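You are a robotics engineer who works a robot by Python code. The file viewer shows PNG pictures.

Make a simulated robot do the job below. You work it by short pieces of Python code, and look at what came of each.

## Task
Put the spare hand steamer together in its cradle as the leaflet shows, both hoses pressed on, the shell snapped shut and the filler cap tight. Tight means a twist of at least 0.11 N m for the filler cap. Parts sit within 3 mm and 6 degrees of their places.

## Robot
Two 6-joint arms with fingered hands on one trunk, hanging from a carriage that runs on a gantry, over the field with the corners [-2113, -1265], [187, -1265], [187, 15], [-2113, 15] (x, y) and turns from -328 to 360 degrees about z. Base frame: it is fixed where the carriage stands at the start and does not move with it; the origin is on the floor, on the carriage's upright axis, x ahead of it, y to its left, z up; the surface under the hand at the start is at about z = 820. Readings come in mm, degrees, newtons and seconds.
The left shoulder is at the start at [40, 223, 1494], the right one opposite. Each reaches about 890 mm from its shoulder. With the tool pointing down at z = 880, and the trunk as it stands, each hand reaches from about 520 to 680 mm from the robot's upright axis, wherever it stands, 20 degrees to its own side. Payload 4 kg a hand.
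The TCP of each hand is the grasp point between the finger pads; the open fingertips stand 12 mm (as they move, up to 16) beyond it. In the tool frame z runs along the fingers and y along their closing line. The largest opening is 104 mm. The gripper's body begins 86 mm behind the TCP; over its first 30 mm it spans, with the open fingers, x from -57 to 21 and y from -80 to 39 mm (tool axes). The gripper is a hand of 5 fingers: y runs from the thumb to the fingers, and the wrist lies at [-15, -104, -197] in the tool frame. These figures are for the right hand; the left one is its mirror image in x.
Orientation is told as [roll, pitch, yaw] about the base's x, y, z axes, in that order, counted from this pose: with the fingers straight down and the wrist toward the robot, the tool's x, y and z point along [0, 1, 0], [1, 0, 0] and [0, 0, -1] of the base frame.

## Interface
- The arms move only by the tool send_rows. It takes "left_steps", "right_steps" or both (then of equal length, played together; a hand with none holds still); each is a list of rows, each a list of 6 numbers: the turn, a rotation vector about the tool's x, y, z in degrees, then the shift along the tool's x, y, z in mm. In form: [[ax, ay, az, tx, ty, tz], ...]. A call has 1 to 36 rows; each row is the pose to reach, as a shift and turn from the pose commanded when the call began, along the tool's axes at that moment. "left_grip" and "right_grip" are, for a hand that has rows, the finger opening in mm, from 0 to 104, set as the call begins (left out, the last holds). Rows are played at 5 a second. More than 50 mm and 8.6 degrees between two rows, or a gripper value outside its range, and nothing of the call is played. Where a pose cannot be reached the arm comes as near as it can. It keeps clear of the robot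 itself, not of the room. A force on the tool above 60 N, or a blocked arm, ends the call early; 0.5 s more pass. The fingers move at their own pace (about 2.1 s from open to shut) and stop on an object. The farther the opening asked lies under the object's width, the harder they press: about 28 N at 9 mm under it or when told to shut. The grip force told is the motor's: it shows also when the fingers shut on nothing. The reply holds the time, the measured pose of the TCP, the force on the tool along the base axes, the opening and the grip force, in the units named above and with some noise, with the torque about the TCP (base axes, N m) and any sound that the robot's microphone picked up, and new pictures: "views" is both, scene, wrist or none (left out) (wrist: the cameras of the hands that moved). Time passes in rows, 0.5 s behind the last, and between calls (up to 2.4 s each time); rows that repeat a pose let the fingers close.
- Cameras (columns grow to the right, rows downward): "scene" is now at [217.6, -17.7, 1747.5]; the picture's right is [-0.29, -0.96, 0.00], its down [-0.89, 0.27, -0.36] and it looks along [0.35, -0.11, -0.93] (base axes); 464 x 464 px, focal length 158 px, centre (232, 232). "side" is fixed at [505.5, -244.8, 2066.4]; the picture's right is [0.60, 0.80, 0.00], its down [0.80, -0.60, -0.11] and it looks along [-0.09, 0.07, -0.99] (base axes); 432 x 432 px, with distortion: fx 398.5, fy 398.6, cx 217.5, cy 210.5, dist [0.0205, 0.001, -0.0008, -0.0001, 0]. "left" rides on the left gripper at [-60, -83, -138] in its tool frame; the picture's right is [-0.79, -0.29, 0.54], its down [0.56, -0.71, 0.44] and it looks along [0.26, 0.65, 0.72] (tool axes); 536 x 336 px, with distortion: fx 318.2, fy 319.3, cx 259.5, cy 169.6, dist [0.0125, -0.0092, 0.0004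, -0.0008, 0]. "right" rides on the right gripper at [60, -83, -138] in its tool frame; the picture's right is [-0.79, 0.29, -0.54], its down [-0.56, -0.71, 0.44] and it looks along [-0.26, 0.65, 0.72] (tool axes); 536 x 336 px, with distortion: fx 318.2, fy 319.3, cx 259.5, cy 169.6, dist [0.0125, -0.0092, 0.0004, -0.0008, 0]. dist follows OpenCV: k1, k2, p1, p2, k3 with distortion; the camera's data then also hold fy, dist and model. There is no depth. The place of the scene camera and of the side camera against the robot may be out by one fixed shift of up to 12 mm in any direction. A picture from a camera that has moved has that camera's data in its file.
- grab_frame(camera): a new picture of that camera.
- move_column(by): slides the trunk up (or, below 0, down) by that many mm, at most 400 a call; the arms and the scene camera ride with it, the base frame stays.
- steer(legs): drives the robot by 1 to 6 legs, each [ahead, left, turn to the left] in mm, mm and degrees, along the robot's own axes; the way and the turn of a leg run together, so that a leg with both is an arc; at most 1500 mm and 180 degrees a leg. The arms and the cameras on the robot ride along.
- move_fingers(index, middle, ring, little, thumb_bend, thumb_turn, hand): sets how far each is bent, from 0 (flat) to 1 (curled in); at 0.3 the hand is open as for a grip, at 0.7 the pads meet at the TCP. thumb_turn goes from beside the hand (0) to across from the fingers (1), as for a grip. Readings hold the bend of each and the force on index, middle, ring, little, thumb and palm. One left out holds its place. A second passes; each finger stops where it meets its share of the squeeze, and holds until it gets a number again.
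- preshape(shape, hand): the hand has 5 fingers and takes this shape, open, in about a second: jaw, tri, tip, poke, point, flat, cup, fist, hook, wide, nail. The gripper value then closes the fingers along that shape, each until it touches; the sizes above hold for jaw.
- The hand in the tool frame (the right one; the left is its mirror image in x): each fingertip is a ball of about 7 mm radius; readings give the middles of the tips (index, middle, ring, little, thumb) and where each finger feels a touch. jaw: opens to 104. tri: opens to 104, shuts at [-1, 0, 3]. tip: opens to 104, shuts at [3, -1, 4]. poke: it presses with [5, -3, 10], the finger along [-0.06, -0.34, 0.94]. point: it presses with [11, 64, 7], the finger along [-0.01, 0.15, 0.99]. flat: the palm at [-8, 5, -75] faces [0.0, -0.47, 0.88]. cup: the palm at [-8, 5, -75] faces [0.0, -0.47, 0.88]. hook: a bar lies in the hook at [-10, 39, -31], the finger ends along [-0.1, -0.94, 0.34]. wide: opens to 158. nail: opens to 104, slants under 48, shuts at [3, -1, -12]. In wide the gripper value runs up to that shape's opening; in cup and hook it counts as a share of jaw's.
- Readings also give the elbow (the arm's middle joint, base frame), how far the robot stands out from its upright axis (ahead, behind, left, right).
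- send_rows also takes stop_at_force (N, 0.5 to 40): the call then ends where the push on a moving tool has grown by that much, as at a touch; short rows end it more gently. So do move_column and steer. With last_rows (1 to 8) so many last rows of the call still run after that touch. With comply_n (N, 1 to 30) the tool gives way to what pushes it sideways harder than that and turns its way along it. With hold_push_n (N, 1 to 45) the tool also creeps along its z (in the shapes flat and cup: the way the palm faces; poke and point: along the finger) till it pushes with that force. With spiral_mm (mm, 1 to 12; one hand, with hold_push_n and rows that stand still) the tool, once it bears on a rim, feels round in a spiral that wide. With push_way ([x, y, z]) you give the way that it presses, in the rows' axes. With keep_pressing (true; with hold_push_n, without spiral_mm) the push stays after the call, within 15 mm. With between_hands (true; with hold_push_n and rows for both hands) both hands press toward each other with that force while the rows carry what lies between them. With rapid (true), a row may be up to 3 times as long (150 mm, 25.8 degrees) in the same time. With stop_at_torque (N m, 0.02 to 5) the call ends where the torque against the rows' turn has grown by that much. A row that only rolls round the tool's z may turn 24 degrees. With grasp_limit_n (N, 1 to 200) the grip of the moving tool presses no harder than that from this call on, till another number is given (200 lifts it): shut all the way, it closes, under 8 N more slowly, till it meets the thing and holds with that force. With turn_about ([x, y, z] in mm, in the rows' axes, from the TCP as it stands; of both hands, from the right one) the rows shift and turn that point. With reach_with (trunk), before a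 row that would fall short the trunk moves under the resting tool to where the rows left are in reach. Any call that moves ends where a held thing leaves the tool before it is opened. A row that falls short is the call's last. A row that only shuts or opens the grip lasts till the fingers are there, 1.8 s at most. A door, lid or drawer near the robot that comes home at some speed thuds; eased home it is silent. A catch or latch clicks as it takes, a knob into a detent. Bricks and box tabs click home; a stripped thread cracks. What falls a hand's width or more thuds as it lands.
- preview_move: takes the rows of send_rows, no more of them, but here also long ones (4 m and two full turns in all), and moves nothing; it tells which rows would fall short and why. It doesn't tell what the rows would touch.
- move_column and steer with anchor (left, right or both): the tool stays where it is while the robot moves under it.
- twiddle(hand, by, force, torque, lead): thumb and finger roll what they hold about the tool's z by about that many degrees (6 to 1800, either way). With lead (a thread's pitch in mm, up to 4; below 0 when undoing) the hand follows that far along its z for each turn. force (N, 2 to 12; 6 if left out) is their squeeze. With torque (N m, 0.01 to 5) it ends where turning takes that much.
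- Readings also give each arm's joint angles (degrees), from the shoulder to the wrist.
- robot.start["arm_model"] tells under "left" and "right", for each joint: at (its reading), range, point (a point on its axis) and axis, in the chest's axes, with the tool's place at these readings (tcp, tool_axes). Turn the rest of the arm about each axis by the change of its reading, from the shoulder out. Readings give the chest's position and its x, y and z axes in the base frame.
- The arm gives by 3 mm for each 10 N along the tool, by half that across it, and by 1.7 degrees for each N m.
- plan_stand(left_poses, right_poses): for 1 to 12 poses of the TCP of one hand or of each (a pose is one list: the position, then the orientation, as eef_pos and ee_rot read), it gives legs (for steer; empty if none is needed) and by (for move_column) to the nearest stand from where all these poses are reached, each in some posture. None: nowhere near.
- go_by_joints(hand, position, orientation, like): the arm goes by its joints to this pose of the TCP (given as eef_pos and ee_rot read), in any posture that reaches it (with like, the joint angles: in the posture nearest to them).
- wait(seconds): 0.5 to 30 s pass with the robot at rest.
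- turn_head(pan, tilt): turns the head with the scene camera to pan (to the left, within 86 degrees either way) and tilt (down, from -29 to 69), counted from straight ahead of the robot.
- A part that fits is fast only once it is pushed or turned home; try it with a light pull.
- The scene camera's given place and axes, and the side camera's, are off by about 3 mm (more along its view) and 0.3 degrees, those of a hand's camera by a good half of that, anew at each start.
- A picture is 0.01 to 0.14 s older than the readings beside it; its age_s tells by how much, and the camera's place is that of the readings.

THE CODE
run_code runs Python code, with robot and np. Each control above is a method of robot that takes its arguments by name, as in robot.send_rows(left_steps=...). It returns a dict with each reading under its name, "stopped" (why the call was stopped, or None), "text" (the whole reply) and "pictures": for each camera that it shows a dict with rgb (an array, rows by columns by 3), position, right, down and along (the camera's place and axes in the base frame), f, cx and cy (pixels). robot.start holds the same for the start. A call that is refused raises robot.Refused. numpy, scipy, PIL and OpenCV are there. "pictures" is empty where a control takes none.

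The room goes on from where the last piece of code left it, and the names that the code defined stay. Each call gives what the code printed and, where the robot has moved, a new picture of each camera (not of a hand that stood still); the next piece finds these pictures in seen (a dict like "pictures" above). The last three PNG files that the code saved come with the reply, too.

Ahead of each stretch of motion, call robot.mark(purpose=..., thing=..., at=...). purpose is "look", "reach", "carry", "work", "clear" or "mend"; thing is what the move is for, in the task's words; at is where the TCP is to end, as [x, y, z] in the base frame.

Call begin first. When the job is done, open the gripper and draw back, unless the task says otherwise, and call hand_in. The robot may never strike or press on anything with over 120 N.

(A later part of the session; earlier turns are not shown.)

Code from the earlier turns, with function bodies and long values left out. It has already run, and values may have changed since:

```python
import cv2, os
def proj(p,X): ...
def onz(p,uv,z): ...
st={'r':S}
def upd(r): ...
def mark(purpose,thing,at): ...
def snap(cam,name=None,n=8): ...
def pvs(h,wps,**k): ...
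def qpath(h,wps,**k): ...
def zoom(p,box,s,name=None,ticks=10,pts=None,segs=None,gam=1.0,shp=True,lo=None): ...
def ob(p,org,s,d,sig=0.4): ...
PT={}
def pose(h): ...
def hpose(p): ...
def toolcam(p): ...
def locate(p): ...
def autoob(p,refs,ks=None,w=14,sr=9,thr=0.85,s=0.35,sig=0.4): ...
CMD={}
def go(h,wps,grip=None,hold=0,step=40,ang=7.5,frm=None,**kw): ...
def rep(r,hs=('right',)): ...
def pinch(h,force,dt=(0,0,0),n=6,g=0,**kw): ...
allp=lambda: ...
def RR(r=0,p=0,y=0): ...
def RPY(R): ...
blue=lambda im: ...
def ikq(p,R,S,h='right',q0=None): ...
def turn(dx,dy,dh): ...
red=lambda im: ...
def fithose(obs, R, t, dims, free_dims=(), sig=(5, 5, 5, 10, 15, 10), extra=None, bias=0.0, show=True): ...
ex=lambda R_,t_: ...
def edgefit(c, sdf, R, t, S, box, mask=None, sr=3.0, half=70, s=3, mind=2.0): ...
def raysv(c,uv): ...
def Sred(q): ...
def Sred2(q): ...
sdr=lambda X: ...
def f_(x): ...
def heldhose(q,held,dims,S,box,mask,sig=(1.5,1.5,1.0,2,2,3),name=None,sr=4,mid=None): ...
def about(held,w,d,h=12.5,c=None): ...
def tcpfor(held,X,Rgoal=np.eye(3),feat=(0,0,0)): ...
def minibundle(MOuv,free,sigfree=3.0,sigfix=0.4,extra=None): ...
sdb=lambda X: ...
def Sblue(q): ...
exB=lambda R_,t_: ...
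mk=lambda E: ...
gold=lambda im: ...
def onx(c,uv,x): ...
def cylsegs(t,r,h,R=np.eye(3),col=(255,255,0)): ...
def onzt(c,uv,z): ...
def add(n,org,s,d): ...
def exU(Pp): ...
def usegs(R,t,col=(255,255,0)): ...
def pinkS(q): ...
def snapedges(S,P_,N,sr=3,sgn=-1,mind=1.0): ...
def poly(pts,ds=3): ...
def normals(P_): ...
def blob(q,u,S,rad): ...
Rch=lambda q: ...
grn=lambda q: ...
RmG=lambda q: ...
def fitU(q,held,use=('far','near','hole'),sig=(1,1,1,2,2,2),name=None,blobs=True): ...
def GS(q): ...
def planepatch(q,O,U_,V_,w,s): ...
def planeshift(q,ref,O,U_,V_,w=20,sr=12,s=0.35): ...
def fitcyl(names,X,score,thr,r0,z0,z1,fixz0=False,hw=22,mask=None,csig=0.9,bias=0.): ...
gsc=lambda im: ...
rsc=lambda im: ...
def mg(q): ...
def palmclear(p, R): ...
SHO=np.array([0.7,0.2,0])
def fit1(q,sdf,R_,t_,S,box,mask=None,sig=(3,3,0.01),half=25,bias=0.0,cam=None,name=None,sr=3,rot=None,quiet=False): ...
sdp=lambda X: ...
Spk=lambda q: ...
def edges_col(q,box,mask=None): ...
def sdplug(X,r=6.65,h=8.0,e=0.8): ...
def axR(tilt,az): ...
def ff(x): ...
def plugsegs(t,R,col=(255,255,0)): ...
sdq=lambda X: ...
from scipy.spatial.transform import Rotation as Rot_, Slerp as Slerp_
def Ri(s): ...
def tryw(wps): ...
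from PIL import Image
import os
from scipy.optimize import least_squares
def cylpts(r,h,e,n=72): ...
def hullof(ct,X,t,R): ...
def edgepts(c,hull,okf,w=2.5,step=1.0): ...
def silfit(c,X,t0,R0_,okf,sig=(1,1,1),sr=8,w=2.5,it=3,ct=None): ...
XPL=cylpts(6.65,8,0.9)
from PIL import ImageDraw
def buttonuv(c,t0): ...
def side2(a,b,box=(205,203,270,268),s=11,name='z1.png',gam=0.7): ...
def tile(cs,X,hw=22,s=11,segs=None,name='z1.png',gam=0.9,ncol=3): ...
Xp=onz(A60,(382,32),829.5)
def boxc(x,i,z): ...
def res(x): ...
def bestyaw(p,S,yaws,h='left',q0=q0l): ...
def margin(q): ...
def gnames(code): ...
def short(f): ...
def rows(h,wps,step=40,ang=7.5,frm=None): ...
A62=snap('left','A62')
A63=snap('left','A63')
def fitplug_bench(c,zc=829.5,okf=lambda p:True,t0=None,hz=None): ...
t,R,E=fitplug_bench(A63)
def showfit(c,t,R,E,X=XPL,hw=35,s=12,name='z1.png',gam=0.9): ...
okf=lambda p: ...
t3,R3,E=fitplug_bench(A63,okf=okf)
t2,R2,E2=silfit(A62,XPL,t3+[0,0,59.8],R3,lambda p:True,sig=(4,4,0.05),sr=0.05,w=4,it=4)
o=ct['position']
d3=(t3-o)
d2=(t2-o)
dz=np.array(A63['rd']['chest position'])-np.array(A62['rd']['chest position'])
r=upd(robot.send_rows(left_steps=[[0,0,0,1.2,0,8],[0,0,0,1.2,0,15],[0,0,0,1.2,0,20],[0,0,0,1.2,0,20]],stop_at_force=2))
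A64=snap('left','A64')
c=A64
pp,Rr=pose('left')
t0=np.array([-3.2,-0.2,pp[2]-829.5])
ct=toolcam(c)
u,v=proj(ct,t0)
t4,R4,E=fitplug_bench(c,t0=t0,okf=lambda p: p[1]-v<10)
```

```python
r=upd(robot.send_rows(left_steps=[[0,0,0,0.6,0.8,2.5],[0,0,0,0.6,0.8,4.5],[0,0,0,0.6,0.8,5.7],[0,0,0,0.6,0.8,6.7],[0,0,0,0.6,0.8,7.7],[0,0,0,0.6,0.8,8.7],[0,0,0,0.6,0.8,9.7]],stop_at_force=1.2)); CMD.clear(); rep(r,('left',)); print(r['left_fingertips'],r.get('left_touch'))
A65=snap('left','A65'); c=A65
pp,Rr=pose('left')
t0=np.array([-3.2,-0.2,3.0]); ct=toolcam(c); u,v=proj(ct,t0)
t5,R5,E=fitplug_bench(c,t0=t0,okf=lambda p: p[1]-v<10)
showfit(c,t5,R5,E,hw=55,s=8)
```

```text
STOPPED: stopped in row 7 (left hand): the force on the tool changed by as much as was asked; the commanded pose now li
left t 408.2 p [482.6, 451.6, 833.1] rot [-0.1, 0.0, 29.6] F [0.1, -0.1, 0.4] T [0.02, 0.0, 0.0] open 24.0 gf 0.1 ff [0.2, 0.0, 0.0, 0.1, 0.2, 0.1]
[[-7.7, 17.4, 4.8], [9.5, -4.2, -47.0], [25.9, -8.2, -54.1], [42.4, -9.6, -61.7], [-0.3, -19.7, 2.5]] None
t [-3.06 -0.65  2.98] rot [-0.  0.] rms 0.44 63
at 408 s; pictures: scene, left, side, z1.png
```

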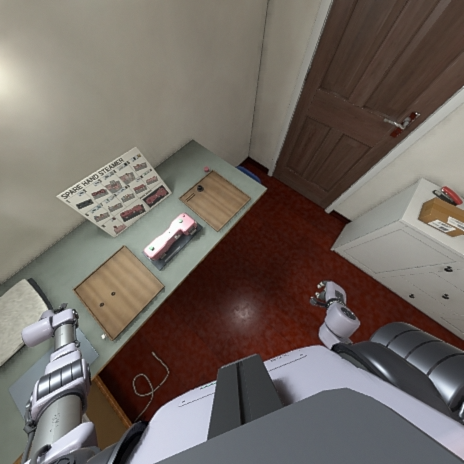

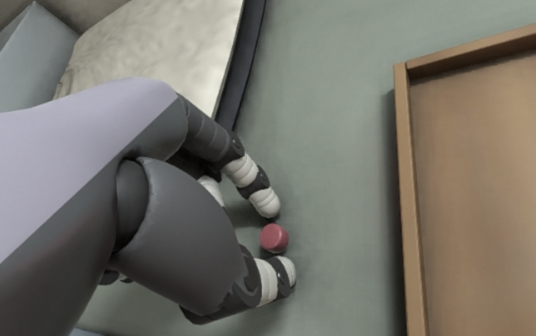

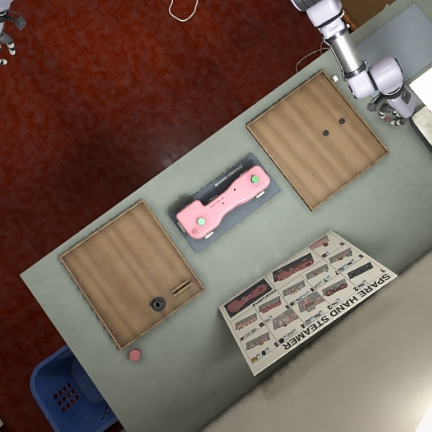

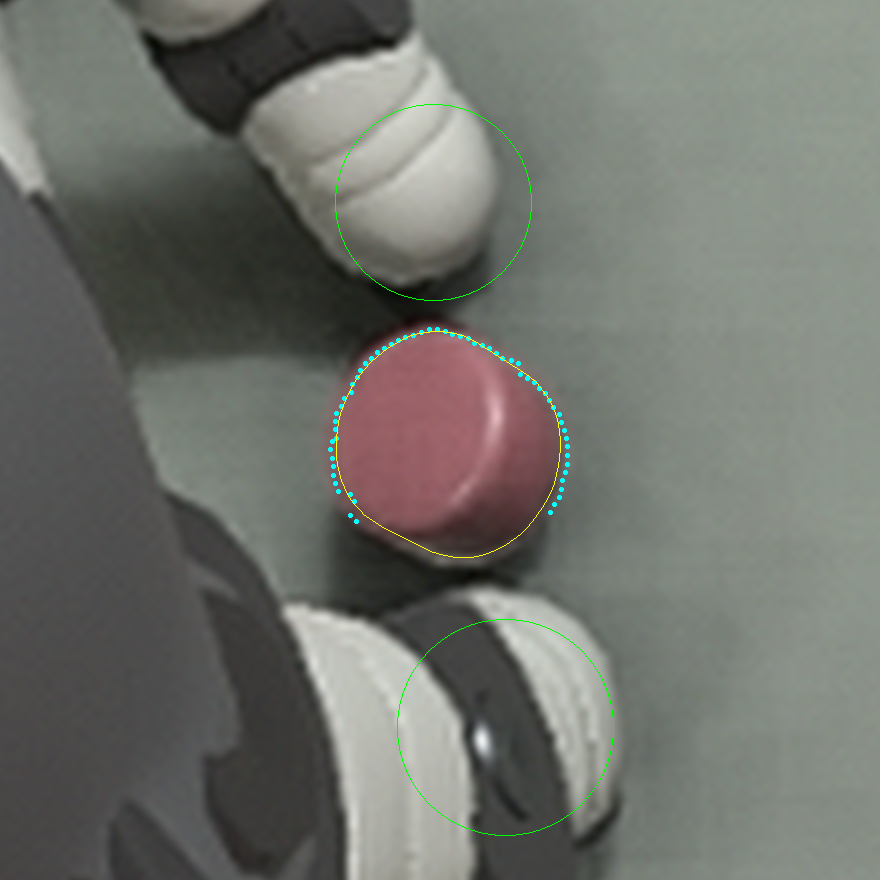

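```python
r=upd(robot.send_rows(left_steps=[[0,0,0,0,-0.6,-1.5],[0,0,0,0,-0.6,-1.5]],left_grip=20.5)); CMD.clear(); rep(r,('left',)); print(r['left_fingertips'],r.get('left_touch'))
A66=snap('left','A66'); c=A66
for zz in (3.0,4.5):
    t0=np.array([-3.2,-0.2,zz]); t6,R6,E=fitplug_bench(c,t0=t0,okf=lambda p: p[1]-v<8)
showfit(c,t6,R6,E,hw=55,s=8)
```

```text
left t 409.0 p [480.9, 452.0, 833.6] rot [-0.2, 0.1, 29.8] F [-0.3, -1.3, 0.1] T [0.01, 0.03, -0.03] open 20.6 gf 0.0 ff [0.1, 0.1, 0.0, 0.0, 0.0, 0.0]
[[-6.7, 17.2, 3.8], [9.5, -4.2, -47.0], [25.9, -8.2, -54.1], [42.4, -10.6, -61.3], [0.6, -17.8, 3.2]] None
t [-5.63 -0.68  2.98] rot [-0. -0.] rms 0.36 63
t [-5.06  0.27  4.48] rot [-0. -0.] rms 0.42 65
at 409 s; pictures: scene, left, side, z1.png
```

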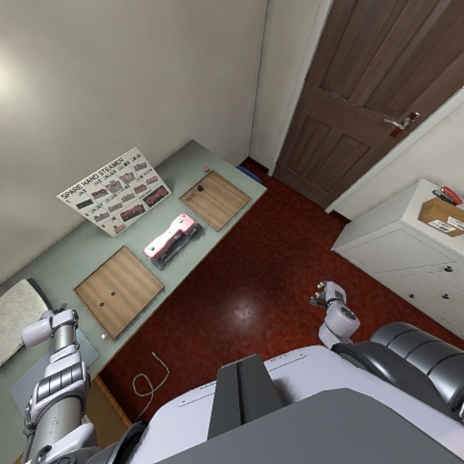

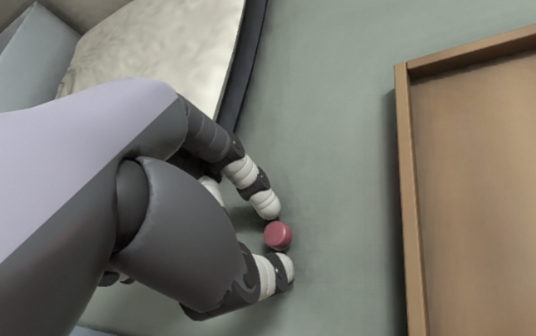

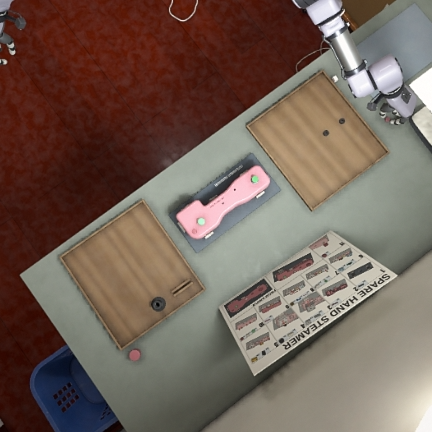

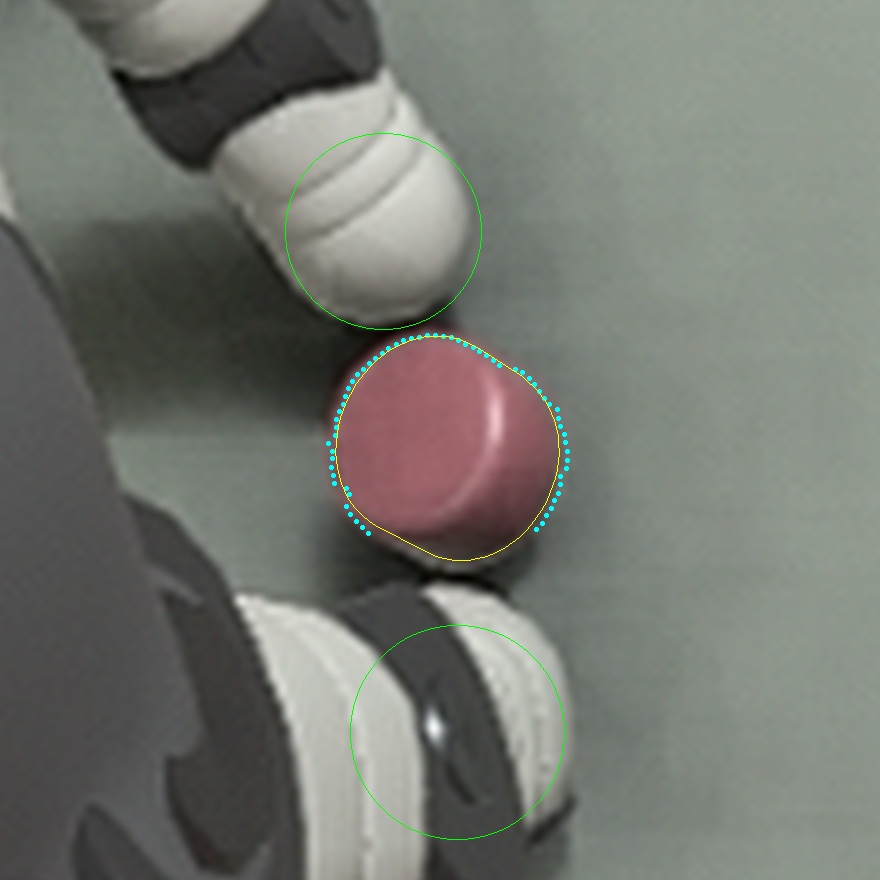

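```python
r=upd(robot.send_rows(left_steps=[[0,0,0,-2.2,0,0],[0,0,0,-2.2,0,0]])); CMD.clear(); rep(r,('left',)); print(r['left_fingertips'],r.get('left_touch'))
A67=snap('left','A67'); c=A67
for zz in (3.0,4.5):
    t0=np.array([-3.2,-0.2,zz]); t6,R6,E=fitplug_bench(c,t0=t0,okf=lambda p: p[1]-v<8)
showfit(c,t6,R6,E,hw=55,s=8)
```

```text
left t 409.6 p [483.4, 448.6, 834.1] rot [-0.2, 0.0, 29.6] F [-0.1, -0.2, 0.1] T [0.01, 0.01, 0.0] open 21.9 gf 0.0 ff [0.1, 0.0, 0.1, 0.0, 0.0, 0.1]
[[-6.7, 17.2, 3.8], [9.5, -4.2, -47.0], [25.9, -8.2, -54.1], [42.4, -10.6, -61.3], [-0.3, -19.9, 2.9]] None
t [-3.51 -0.03  2.99] rot [-0.  0.] rms 0.42 62
t [-2.93  0.93  4.49] rot [-0.  0.] rms 0.46 62
at 410 s; pictures: scene, side, z1.png
```

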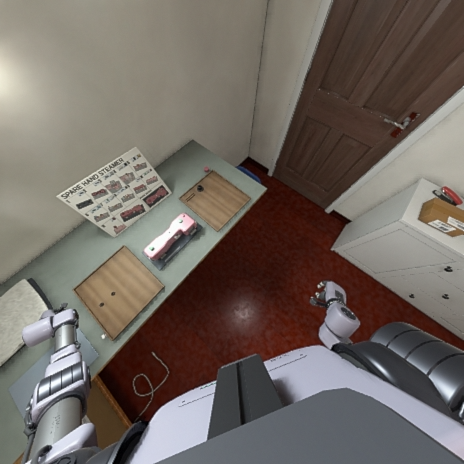

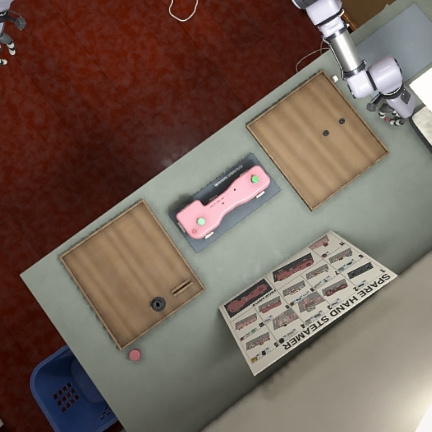

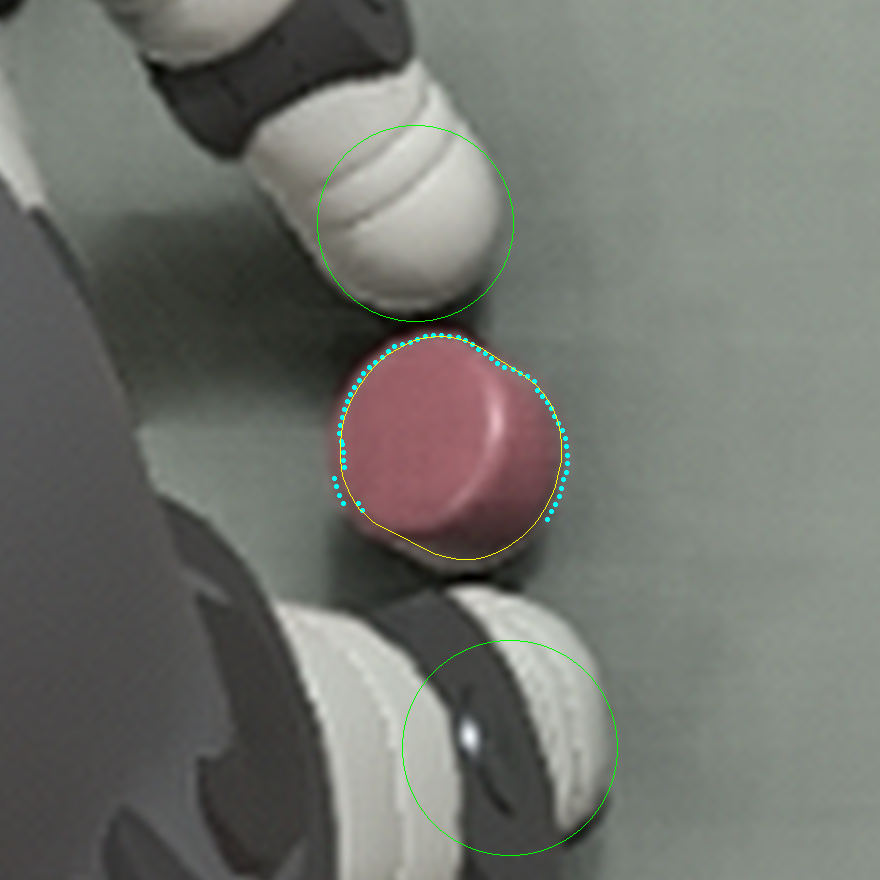

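```python
r=pinch('left',7,n=6); print(r.get('left_touch'))
A68=snap('left','A68'); c=A68
t0=np.array([-3.2,0.2,3.7]); 
tP,RP,E=silfit(c,XPL,t0,pose('left')[1].T,lambda p: p[1]-v<5 or p[0]-u>9,sig=(1,0.6,0.6))
showfit(c,tP,RP,E,hw=45,s=10)
```

```text
left t 411.5 p [483.5, 448.6, 834.0] rot [-0.2, 0.0, 29.6] F [0.2, -0.2, 0.0] T [-0.01, 0.0, 0.02] open 9.9 gf 2.6 ff [2.7, 0.0, 0.0, 0.1, 2.8, 0.0]
  tips [[-5.8, 12.3, 3.7], [9.8, -3.8, -55.2], [27.1, -5.6, -61.4], [41.8, -9.5, -68.4], [0.1, -12.7, 2.6]]
[[-5.2, 6.7, 4.1], None, None, None, [-2.2, -6.4, 3.0]]
t [-4.28 -1.79  0.61] rot [-6.2  2.9] rms 0.36 58
at 412 s; pictures: scene, left, side, z1.png
```

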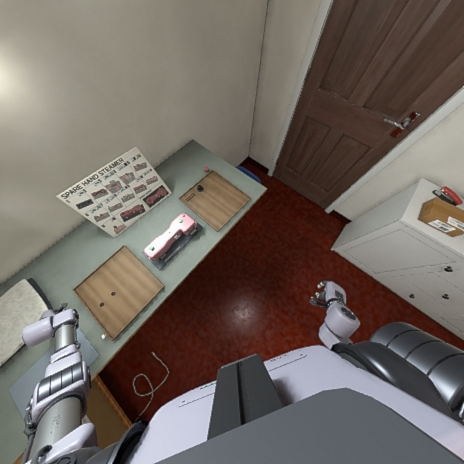

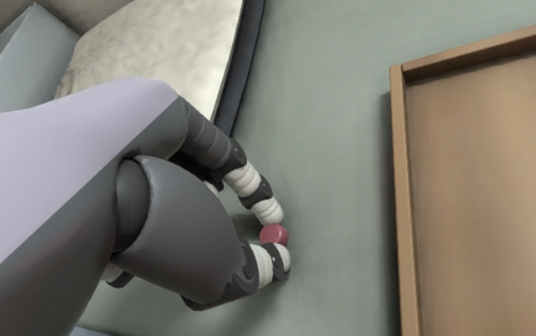

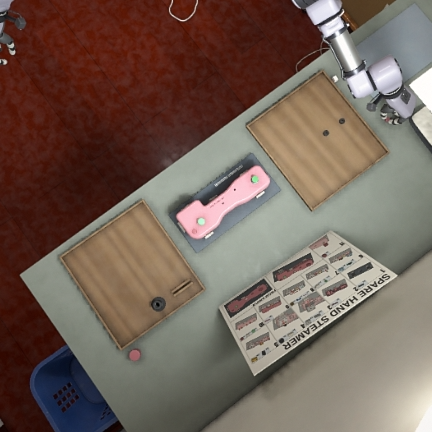

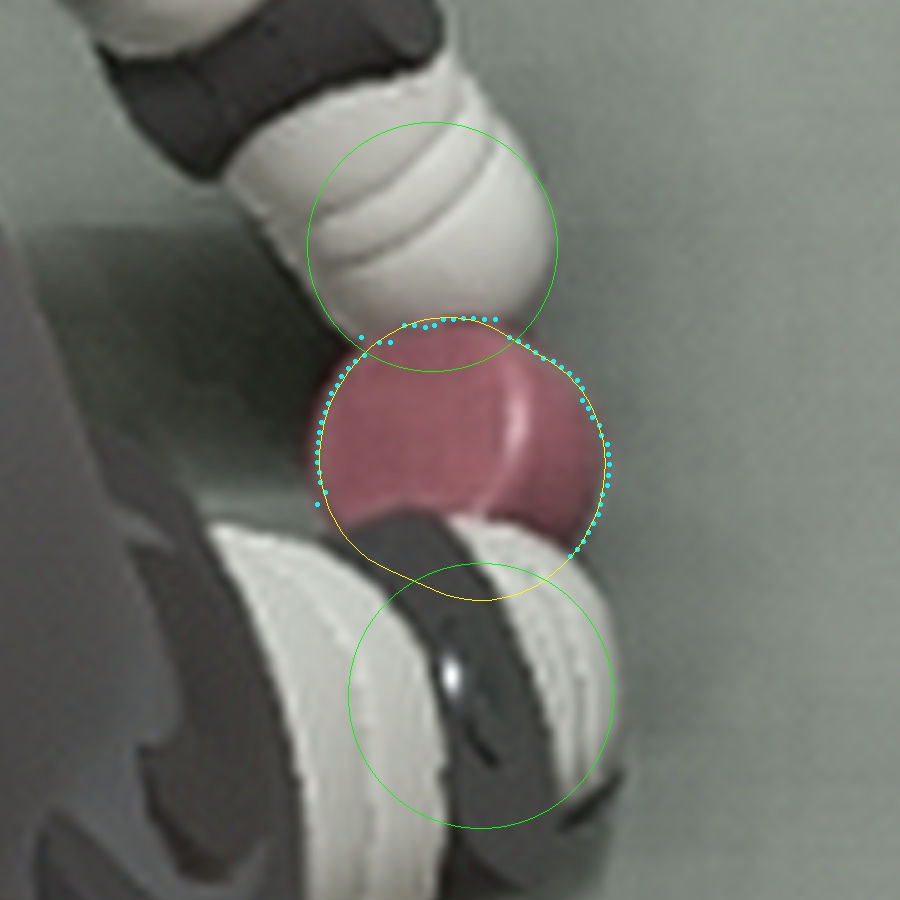

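```python
side2(A67,A68,box=(250,210,300,260),s=14)
print(A67['rd']['left_fingertips'][0],A68['rd']['left_fingertips'][0])
```

```text
[-6.7, 17.2, 3.8] [-5.8, 12.3, 3.7]
at 412 s; pictures: z1.png
```

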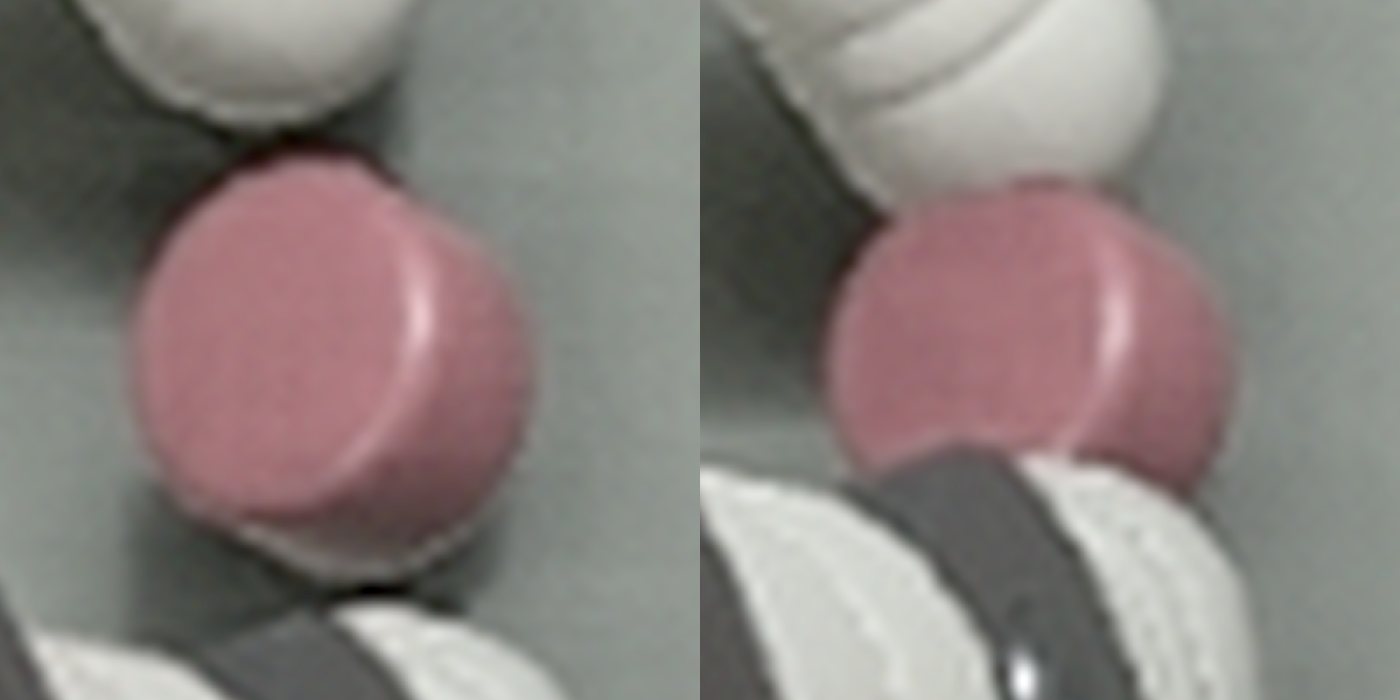

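```python
pp,Rr=pose('left'); Rh=RR(0,0,-72)
wps=[(pp+[0,0,16],Rr,10),(np.array([474,410,885.]),RR(0,0,25)),(np.array([440,170,940.]),RR(0,0,-20)),(np.array([398,-45,948.]),RR(0,0,-68)),(np.array([385,-82,938.]),Rh),(np.array([384.2,-84.3,930.]),Rh,8)]
print(pvs('left',wps)); qpath('left',wps)
```

```text
every row is in reach
   [483. 449. 843.] [  8.  40.  41.  15. -31.  51.] 0.0
   [483. 449. 851.] [  6.  41.  44.  15. -33.  53.] 0.0
   [478. 429. 868.] [ -1.  43.  56.  15. -38.  56.] 0.0
   [474. 410. 885.] [ -5.  45.  64.  15. -42.  59.] 0.0
   [469. 376. 893.] [ -8.  44.  71.  16. -43.  56.] 0.0
   [464. 341. 901.] [ -9.  44.  77.  16. -44.  52.] 0.0
   [459. 307. 909.] [-10.  43.  82.  17. -45.  47.] 0.0
   [455. 273. 916.] [ -9.  42.  86.  18. -47.  41.] 0.0
   [450. 239. 924.] [ -8.  40.  90.  20. -49.  34.] 0.0
   [445. 204. 932.] [ -6.  37.  93.  22. -52.  26.] 0.0
   [440. 170. 940.] [ -4.  35.  95.  23. -54.  19.] 0.0
   [434. 139. 941.] [ -2.  32.  96.  26. -56.  10.] 0.0
   [428. 109. 942.] [  0.  29.  96.  28. -59.   2.] 0.0
   [422.  78. 943.] [  3.  25.  96.  29. -62.  -6.] 0.0
   [416.  47. 945.] [  6.  22.  95.  31. -65. -14.] 0.0
   [410.  16. 946.] [  9.  19.  94.  32. -68. -22.] 0.0
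   [404. -14. 947.] [ 12.  15.  92.  33. -71. -29.] 0.0
   [398. -45. 948.] [ 15.  12.  89.  33. -74. -36.] 0.0
   [392. -64. 943.] [ 17.   9.  88.  32. -75. -38.] 0.0
   [385. -82. 938.] [ 18.   7.  86.  30. -75. -41.] 0.0
   [385. -83. 934.] [ 18.   6.  85.  30. -74. -41.] 0.0
   [384. -84. 930.] [ 18.   6.  84.  30. -73. -41.] 0.0
at 412 s; pictures: scene, side
```

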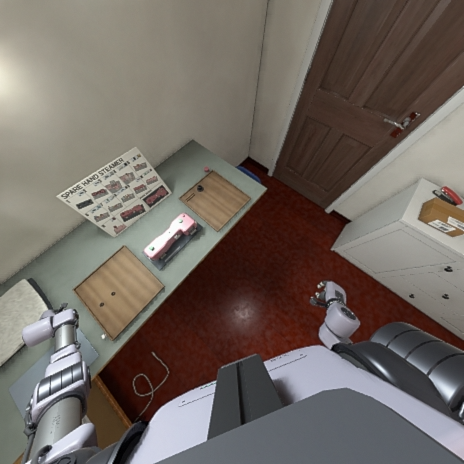

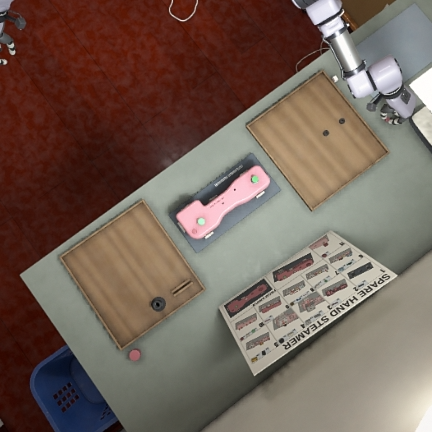

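```python
mark('carry','plug',[384.2,-84.3,930])
r=go('left',wps,hold=1); print(r.get('left_touch'))
A69=snap('left','A69'); c=A69
side2(A68,A69,box=(250,210,300,260),s=14)
zoom(c,(230,130,536,336),4,'z2.png',segs=usegs(np.eye(3),SHO))
```

```text
left t 416.3 p [388.2, -81.6, 927.4] rot [0.0, 0.2, -71.5] F [-0.3, 1.0, -0.1] T [0.0, 0.01, -0.01] open 9.9 gf 3.5 ff [2.9, 0.0, 0.0, 0.0, 2.8, 0.1]
[[-5.4, 6.9, 3.9], None, None, None, [-0.9, -5.6, 3.2]]
at 416 s; pictures: scene, left, side, z1.png, z2.png
```

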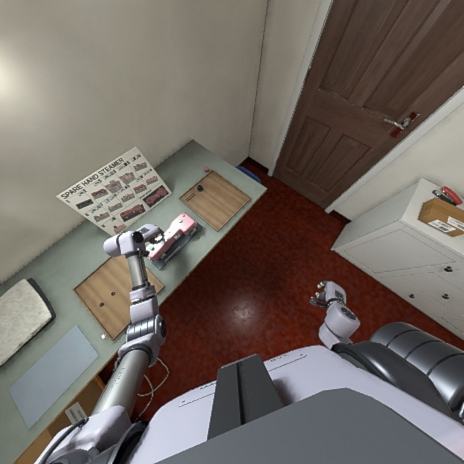

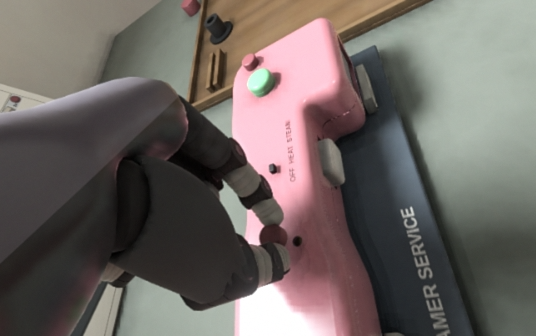

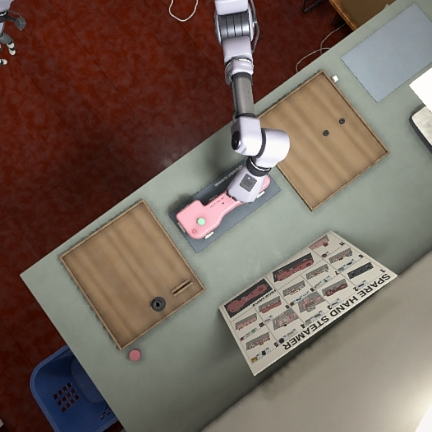

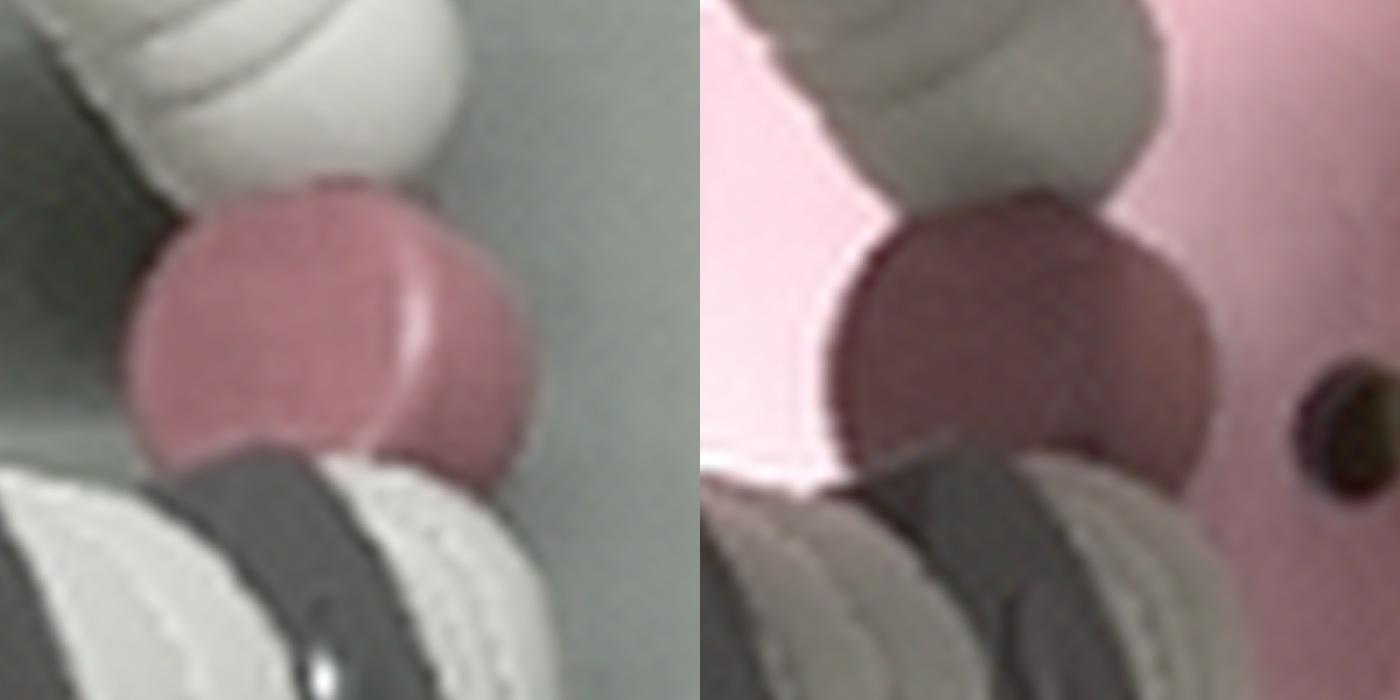

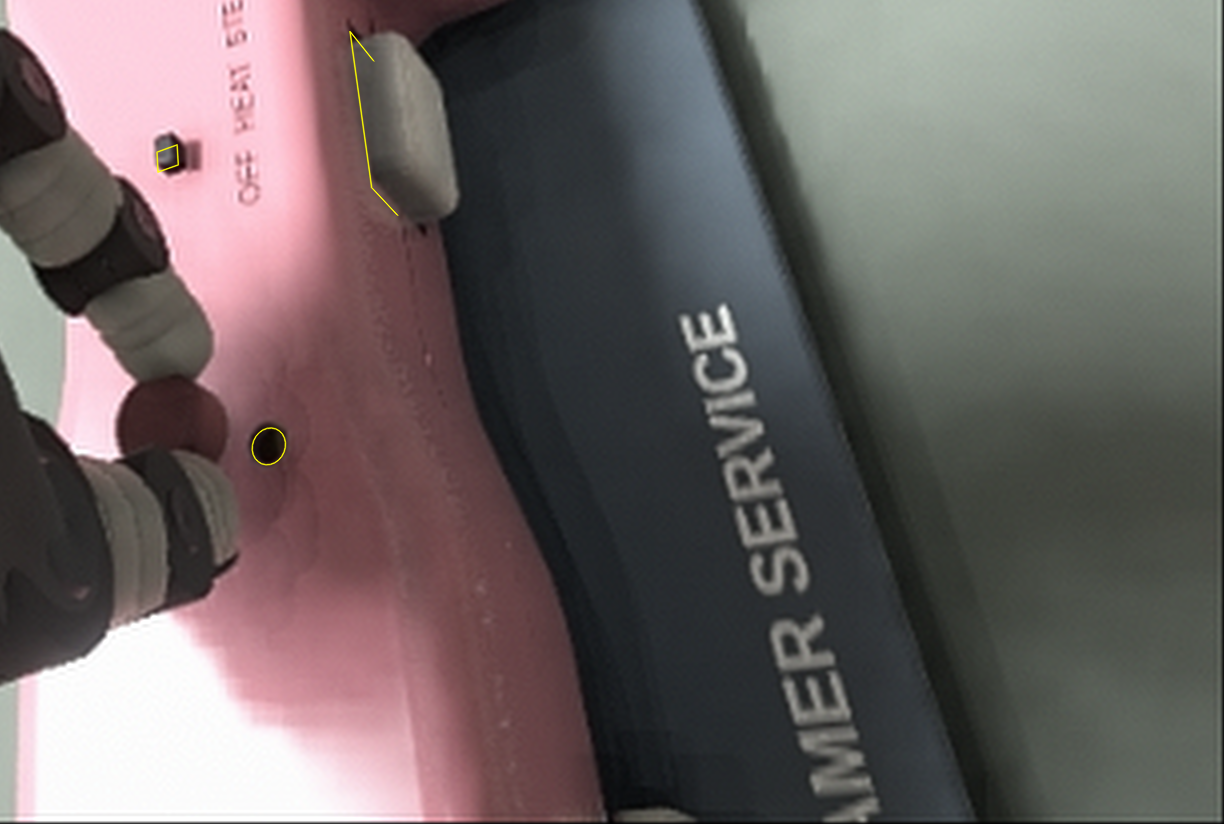

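```python
c=A69
ims=[]
for X in (PT['z_uh2'],PT['z_ush'],np.array([398.3,-220.9,912.5]),np.array([408.75,-254,911.5])):
    u_,v_=proj(c,X); x0,y0=int(u_-18),int(v_-18)
    zoom(c,(x0,y0,x0+36,y0+36),14,'zt.png'); im=Image.open('zt.png').convert('RGB'); d=ImageDraw.Draw(im)
    x,y=(np.array([u_,v_])-[x0,y0]+0.5)*14; d.ellipse([x-3,y-3,x+3,y+3],outline=(255,255,0)); d.text((3,3),f'{x0},{y0} pred {x:.0f},{y:.0f}',fill=(0,0,255)); ims.append(im)
os.remove('zt.png'); W=Image.new('RGB',(1008,1008))
for i,im in enumerate(ims): W.paste(im,((i%2)*504,(i//2)*504))
W.save('z1.png')
```

```text
at 416 s; pictures: z1.png
```

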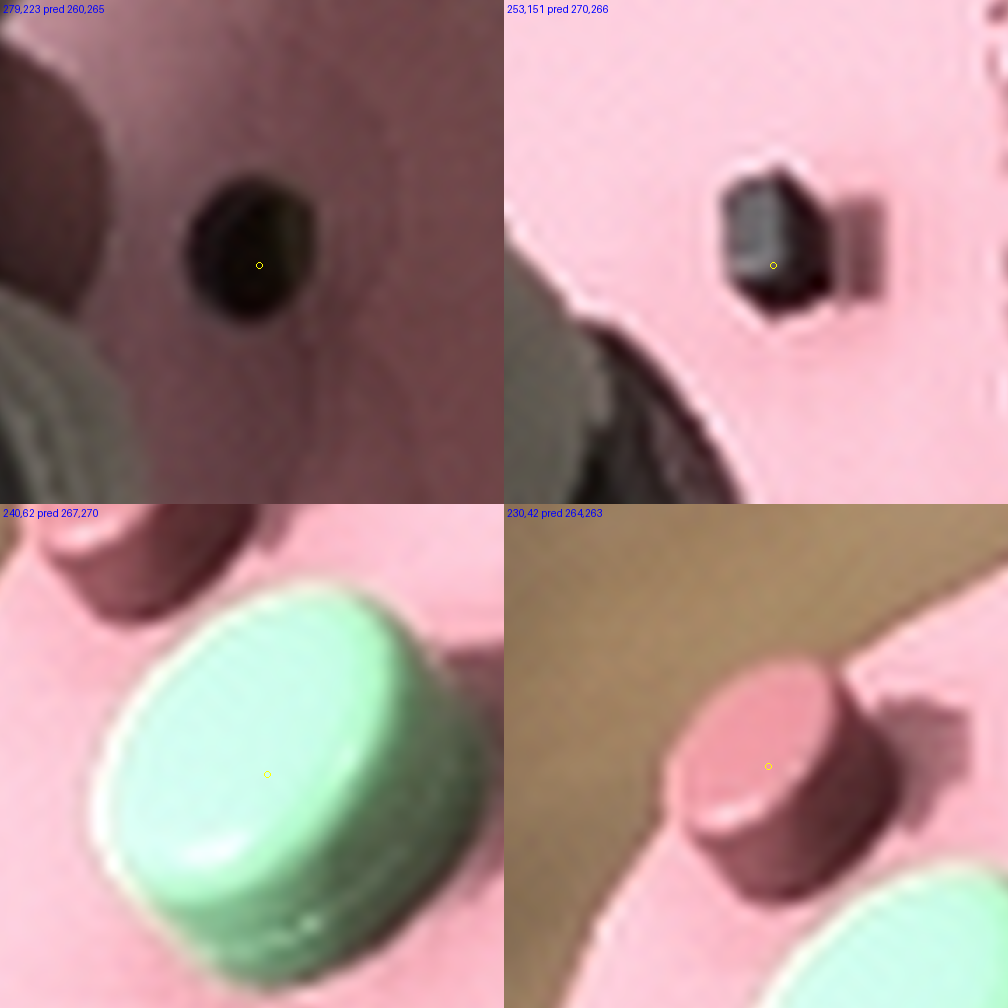

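```python
PT['z_btop']=np.array([398.3,-220.9,912.8]); PT['z_ptop']=np.array([408.75,-254.0,911.8])
ob(c,(279,223),14,{'z_uh2':(252,250)},sig=0.25)
ob(c,(240,62),14,{'z_btop':(245,240)},sig=0.8)
ob(c,(230,42),14,{'z_ptop':(248,242)},sig=0.8)
locate(c); pL,RL=hpose(c); print(pL,RPY(RL))
hole_t=RL.T@(PT['z_uh2']-pL); print('hole in tool',hole_t)
ct=toolcam(c)
for dz in (22.9,23.9,24.9): print(dz,onz(ct,(279+18-0.5,223+250/14-0.5),dz))
# stub from this view at some heights
for zz in (906.7,907.7,908.7): print(zz,onzt(c,(253+250/14-.5,151+225/14-.5),zz))
print('stub foot corners',[onzt(c,(253+x/14-.5,151+y/14-.5),903.55).round(1) for x,y in ((270,322),(330,298),(328,215))])
XPL2=cylpts(6.8,8.3,0.9)
tP,RP,E=silfit(c,XPL2,np.array([-3.1,0.1,3.7]),RL.T,lambda p: 226.5<p[1]<243,sig=(1,1,0.1),sr=4)
showfit(c,tP,RP,E,X=XPL2)
```

```text
located [-0.2   0.62  0.05 -0.03  0.01  0.04] rms 0.36
[387.34 -81.76 928.04] [ -0.05   0.21 -71.58]
hole in tool [-6.9   1.62 24.51]
22.9 [-7.6   1.14 22.9 ]
23.9 [-7.27  1.66 23.9 ]
24.9 [-6.94  2.18 24.9 ]
906.7 [ 394.74 -140.26  906.7 ]
907.7 [ 394.17 -139.53  907.7 ]
908.7 [ 393.61 -138.8   908.7 ]
stub foot corners [array([ 395.7, -136.6,  903.6]), array([ 392.2, -136.8,  903.6]), array([ 392.1, -141.5,  903.6])]
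t [-2.35  0.01  3.72] rot [ 4.6 -3.9] rms 0.1 36
at 416 s; pictures: z1.png
```

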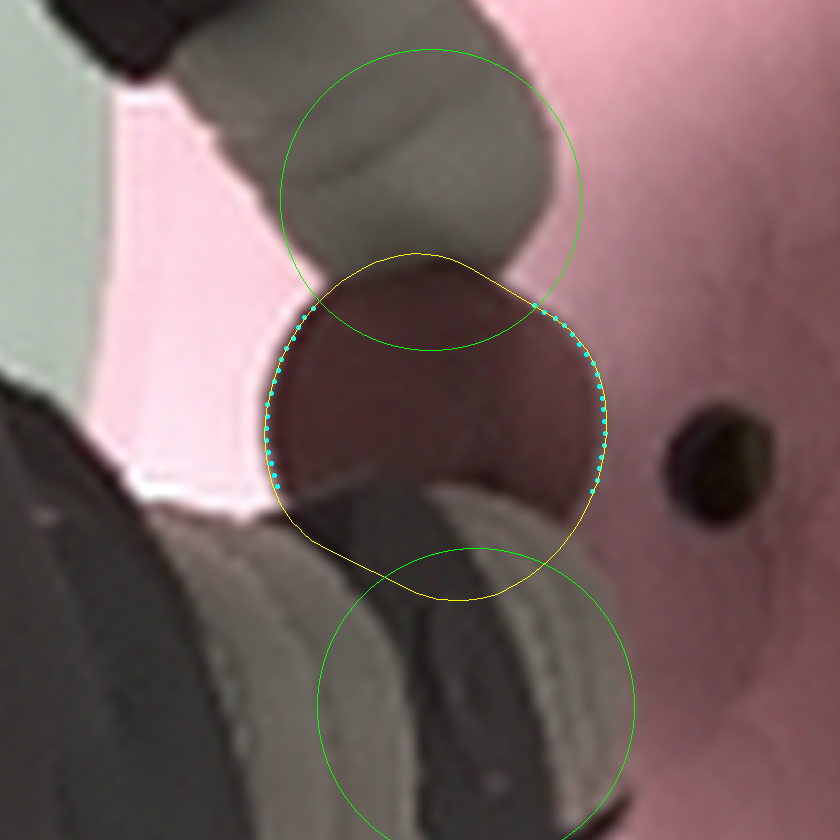

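```python
PT['z_txt']=onzt(A69,(292,173),903.55); PT['z_txt2']=onzt(A69,(289,135),903.55); PT['z_stub']=onzt(A69,(253+270/14-.5,151+245/14-.5),905.8)
print(PT['z_txt'],PT['z_stub'])
r=upd(robot.send_rows(left_steps=[[0,0,0,-3.2,1.4,4],[0,0,0,-4.3,1.85,9],[0,0,0,-4.3,1.85,9]],stop_at_force=3)); CMD.clear(); rep(r,('left',))
A70=snap('left','A70'); c=A70
KS=['z_stub','z_btop','z_ptop','z_txt','z_txt2']
autoob(c,[A69],ks=KS,thr=0.75); pL,RL=hpose(c); print(pL,RPY(RL),'hole in tool',RL.T@(PT['z_uh2']-pL))
ht=RL.T@(PT['z_uh2']-pL)
ct=toolcam(c); zoom(ct,(245,205,310,270),14,'z1.png',segs=plugsegs(ht-[0,0,4],RL.T)[2:] if False else None,gam=0.7)
print(proj(ct,ht))
```

```text
[ 380.42 -131.65  903.55] [ 394.18 -139.37  905.8 ]
left t 417.3 p [385.3, -86.8, 919.0] rot [0.0, 0.2, -71.5] F [0.0, 0.1, 0.6] T [0.01, -0.02, -0.01] open 9.9 gf 3.6 ff [2.9, 0.1, 0.1, 0.0, 2.8, 0.1]
matched ['z_btop', 'z_ptop']
located [-0.53  0.11 -0.04 -0.   -0.05 -0.02] rms 0.4
[385.01 -86.41 918.5 ] [  0.04   0.14 -71.57] hole in tool [-3.25 -2.11 14.97]
[285.63 245.32]
at 417 s; pictures: scene, left, side, z1.png
```

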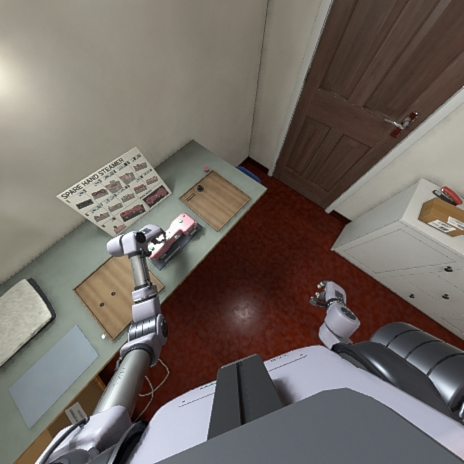

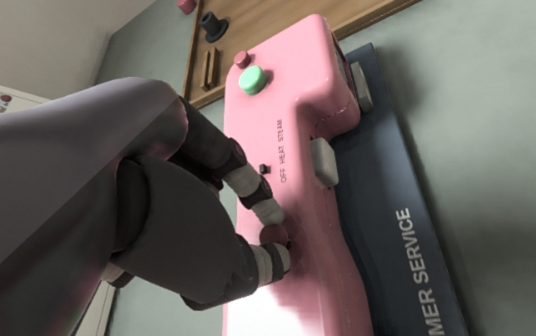

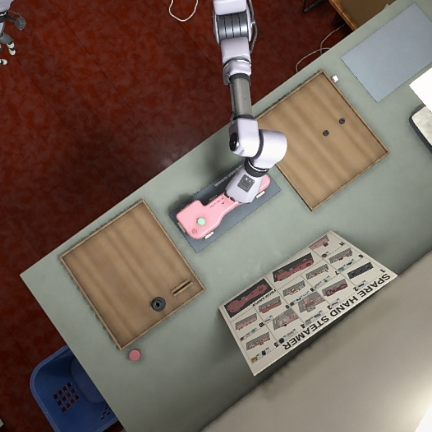

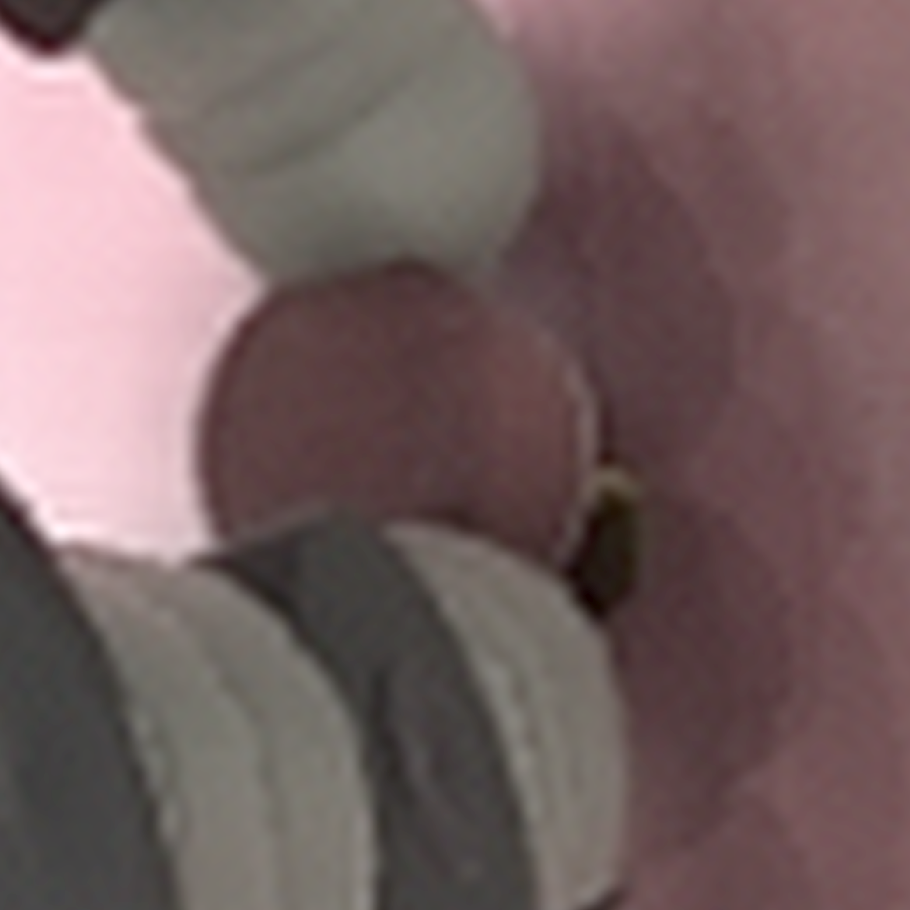

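```python
autoob(c,[A69],ks=KS,thr=0.6,w=7); pL,RL=hpose(c); ht=RL.T@(PT['z_uh2']-pL); print(pL,'hole in tool',ht,proj(ct,ht))
print(onz(ct,(285.9,244.0),ht[2]))
```

```text
matched ['z_btop', 'z_ptop']
located [-0.8   0.16 -0.03 -0.   -0.06 -0.01] rms 0.8
[385.28 -86.38 918.63] hole in tool [-3.52 -2.17 15.1 ] [286.18 245.22]
[-3.63 -1.44 15.1 ]
at 417 s; pictures: none, as the robot has not moved
```

```python
r=upd(robot.send_rows(left_steps=[[0,0,0,-0.9,-1.7,1.0],[0,0,0,-0.9,-1.7,1.0]])); CMD.clear(); rep(r,('left',))
A71=snap('left','A71'); c=A71
def trackshift(a,b,pts,w=8,sr=10):
    ga=cv2.cvtColor(a['rgb'].astype(np.uint8),cv2.COLOR_RGB2GRAY).astype(np.float32); gb=cv2.cvtColor(b['rgb'].astype(np.uint8),cv2.COLOR_RGB2GRAY).astype(np.float32); out=[]
    for (u_,v_) in pts:
        u_,v_=int(round(u_)),int(round(v_)); T=cv2.resize(ga[v_-w:v_+w+1,u_-w:u_+w+1],None,fx=6,fy=6,interpolation=cv2.INTER_CUBIC); I=cv2.resize(gb[v_-w-sr:v_+w+sr+1,u_-w-sr:u_+w+sr+1],None,fx=6,fy=6,interpolation=cv2.INTER_CUBIC)
        m=cv2.matchTemplate(I,T,cv2.TM_CCOEFF_NORMED); _,mx,_,loc=cv2.minMaxLoc(m); out.append((u_,v_,loc[0]/6-sr,loc[1]/6-sr,mx))
    return np.array(out)
import cv2
def relloc(a,b,pts,zs,dzprior,sz=0.8):
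    # hand shift (tool axes) from picture a to b, using tracked static points of known base height
    T=trackshift(a,b,pts); ca,cb=toolcam(a),toolcam(b); pa,Ra=hpose(a)
    Xs=[Ra.T@(onzt(a,(t[0],t[1]),z)-pa) for t,z in zip(T,zs)]
    def f(x):
        Rd=Rot_.from_rotvec(np.radians(x[3:])).as_matrix()
        return np.r_[np.concatenate([(np.array(proj(cb,Rd.T@(X-x[:3])))-(t[:2]+t[2:4]))/0.25*(t[4]>0.7) for X,t in zip(Xs,T)]),(x[2]-dzprior)/sz,x[3:]/0.12]
    s=least_squares(f,np.zeros(6)); print(T.round(2),s.x.round(2),np.std(s.fun).round(2)); return s.x
ptsA=[(283,172),(281,150),(280,128),(252,80),(241,59),(403,215),(410,250)]
zsA=[903.55,903.55,903.55,911,910,830,830]
x=relloc(A70,A71,ptsA,zsA,1.0)
print('hole in tool',np.array([-3.6,-1.7,15.1])-x[:3])
side2(A70,A71,box=(250,210,305,265),s=13)
```

```text
left t 417.7 p [384.3, -85.0, 917.2] rot [0.0, 0.2, -71.5] F [-0.3, 0.1, 0.7] T [-0.02, 0.01, 0.01] open 9.9 gf 3.1 ff [3.0, 0.1, 0.0, 0.1, 2.9, 0.0]
[[283.   172.    -3.83  -2.     0.95]
 [281.   150.    -3.5   -1.83   0.94]
 [280.   128.    -3.33  -1.83   0.95]
 [252.    80.    -3.17  -1.33   1.  ]
 [241.    59.    -2.67  -1.33   1.  ]
 [403.   215.    -4.    -2.     0.99]
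 [410.   250.    -4.33  -2.17   0.99]] [-1.8  -2.8   0.93  0.05  0.01  0.08] 0.37
hole in tool [-1.8   1.1  14.17]
at 418 s; pictures: scene, side, z1.png
```

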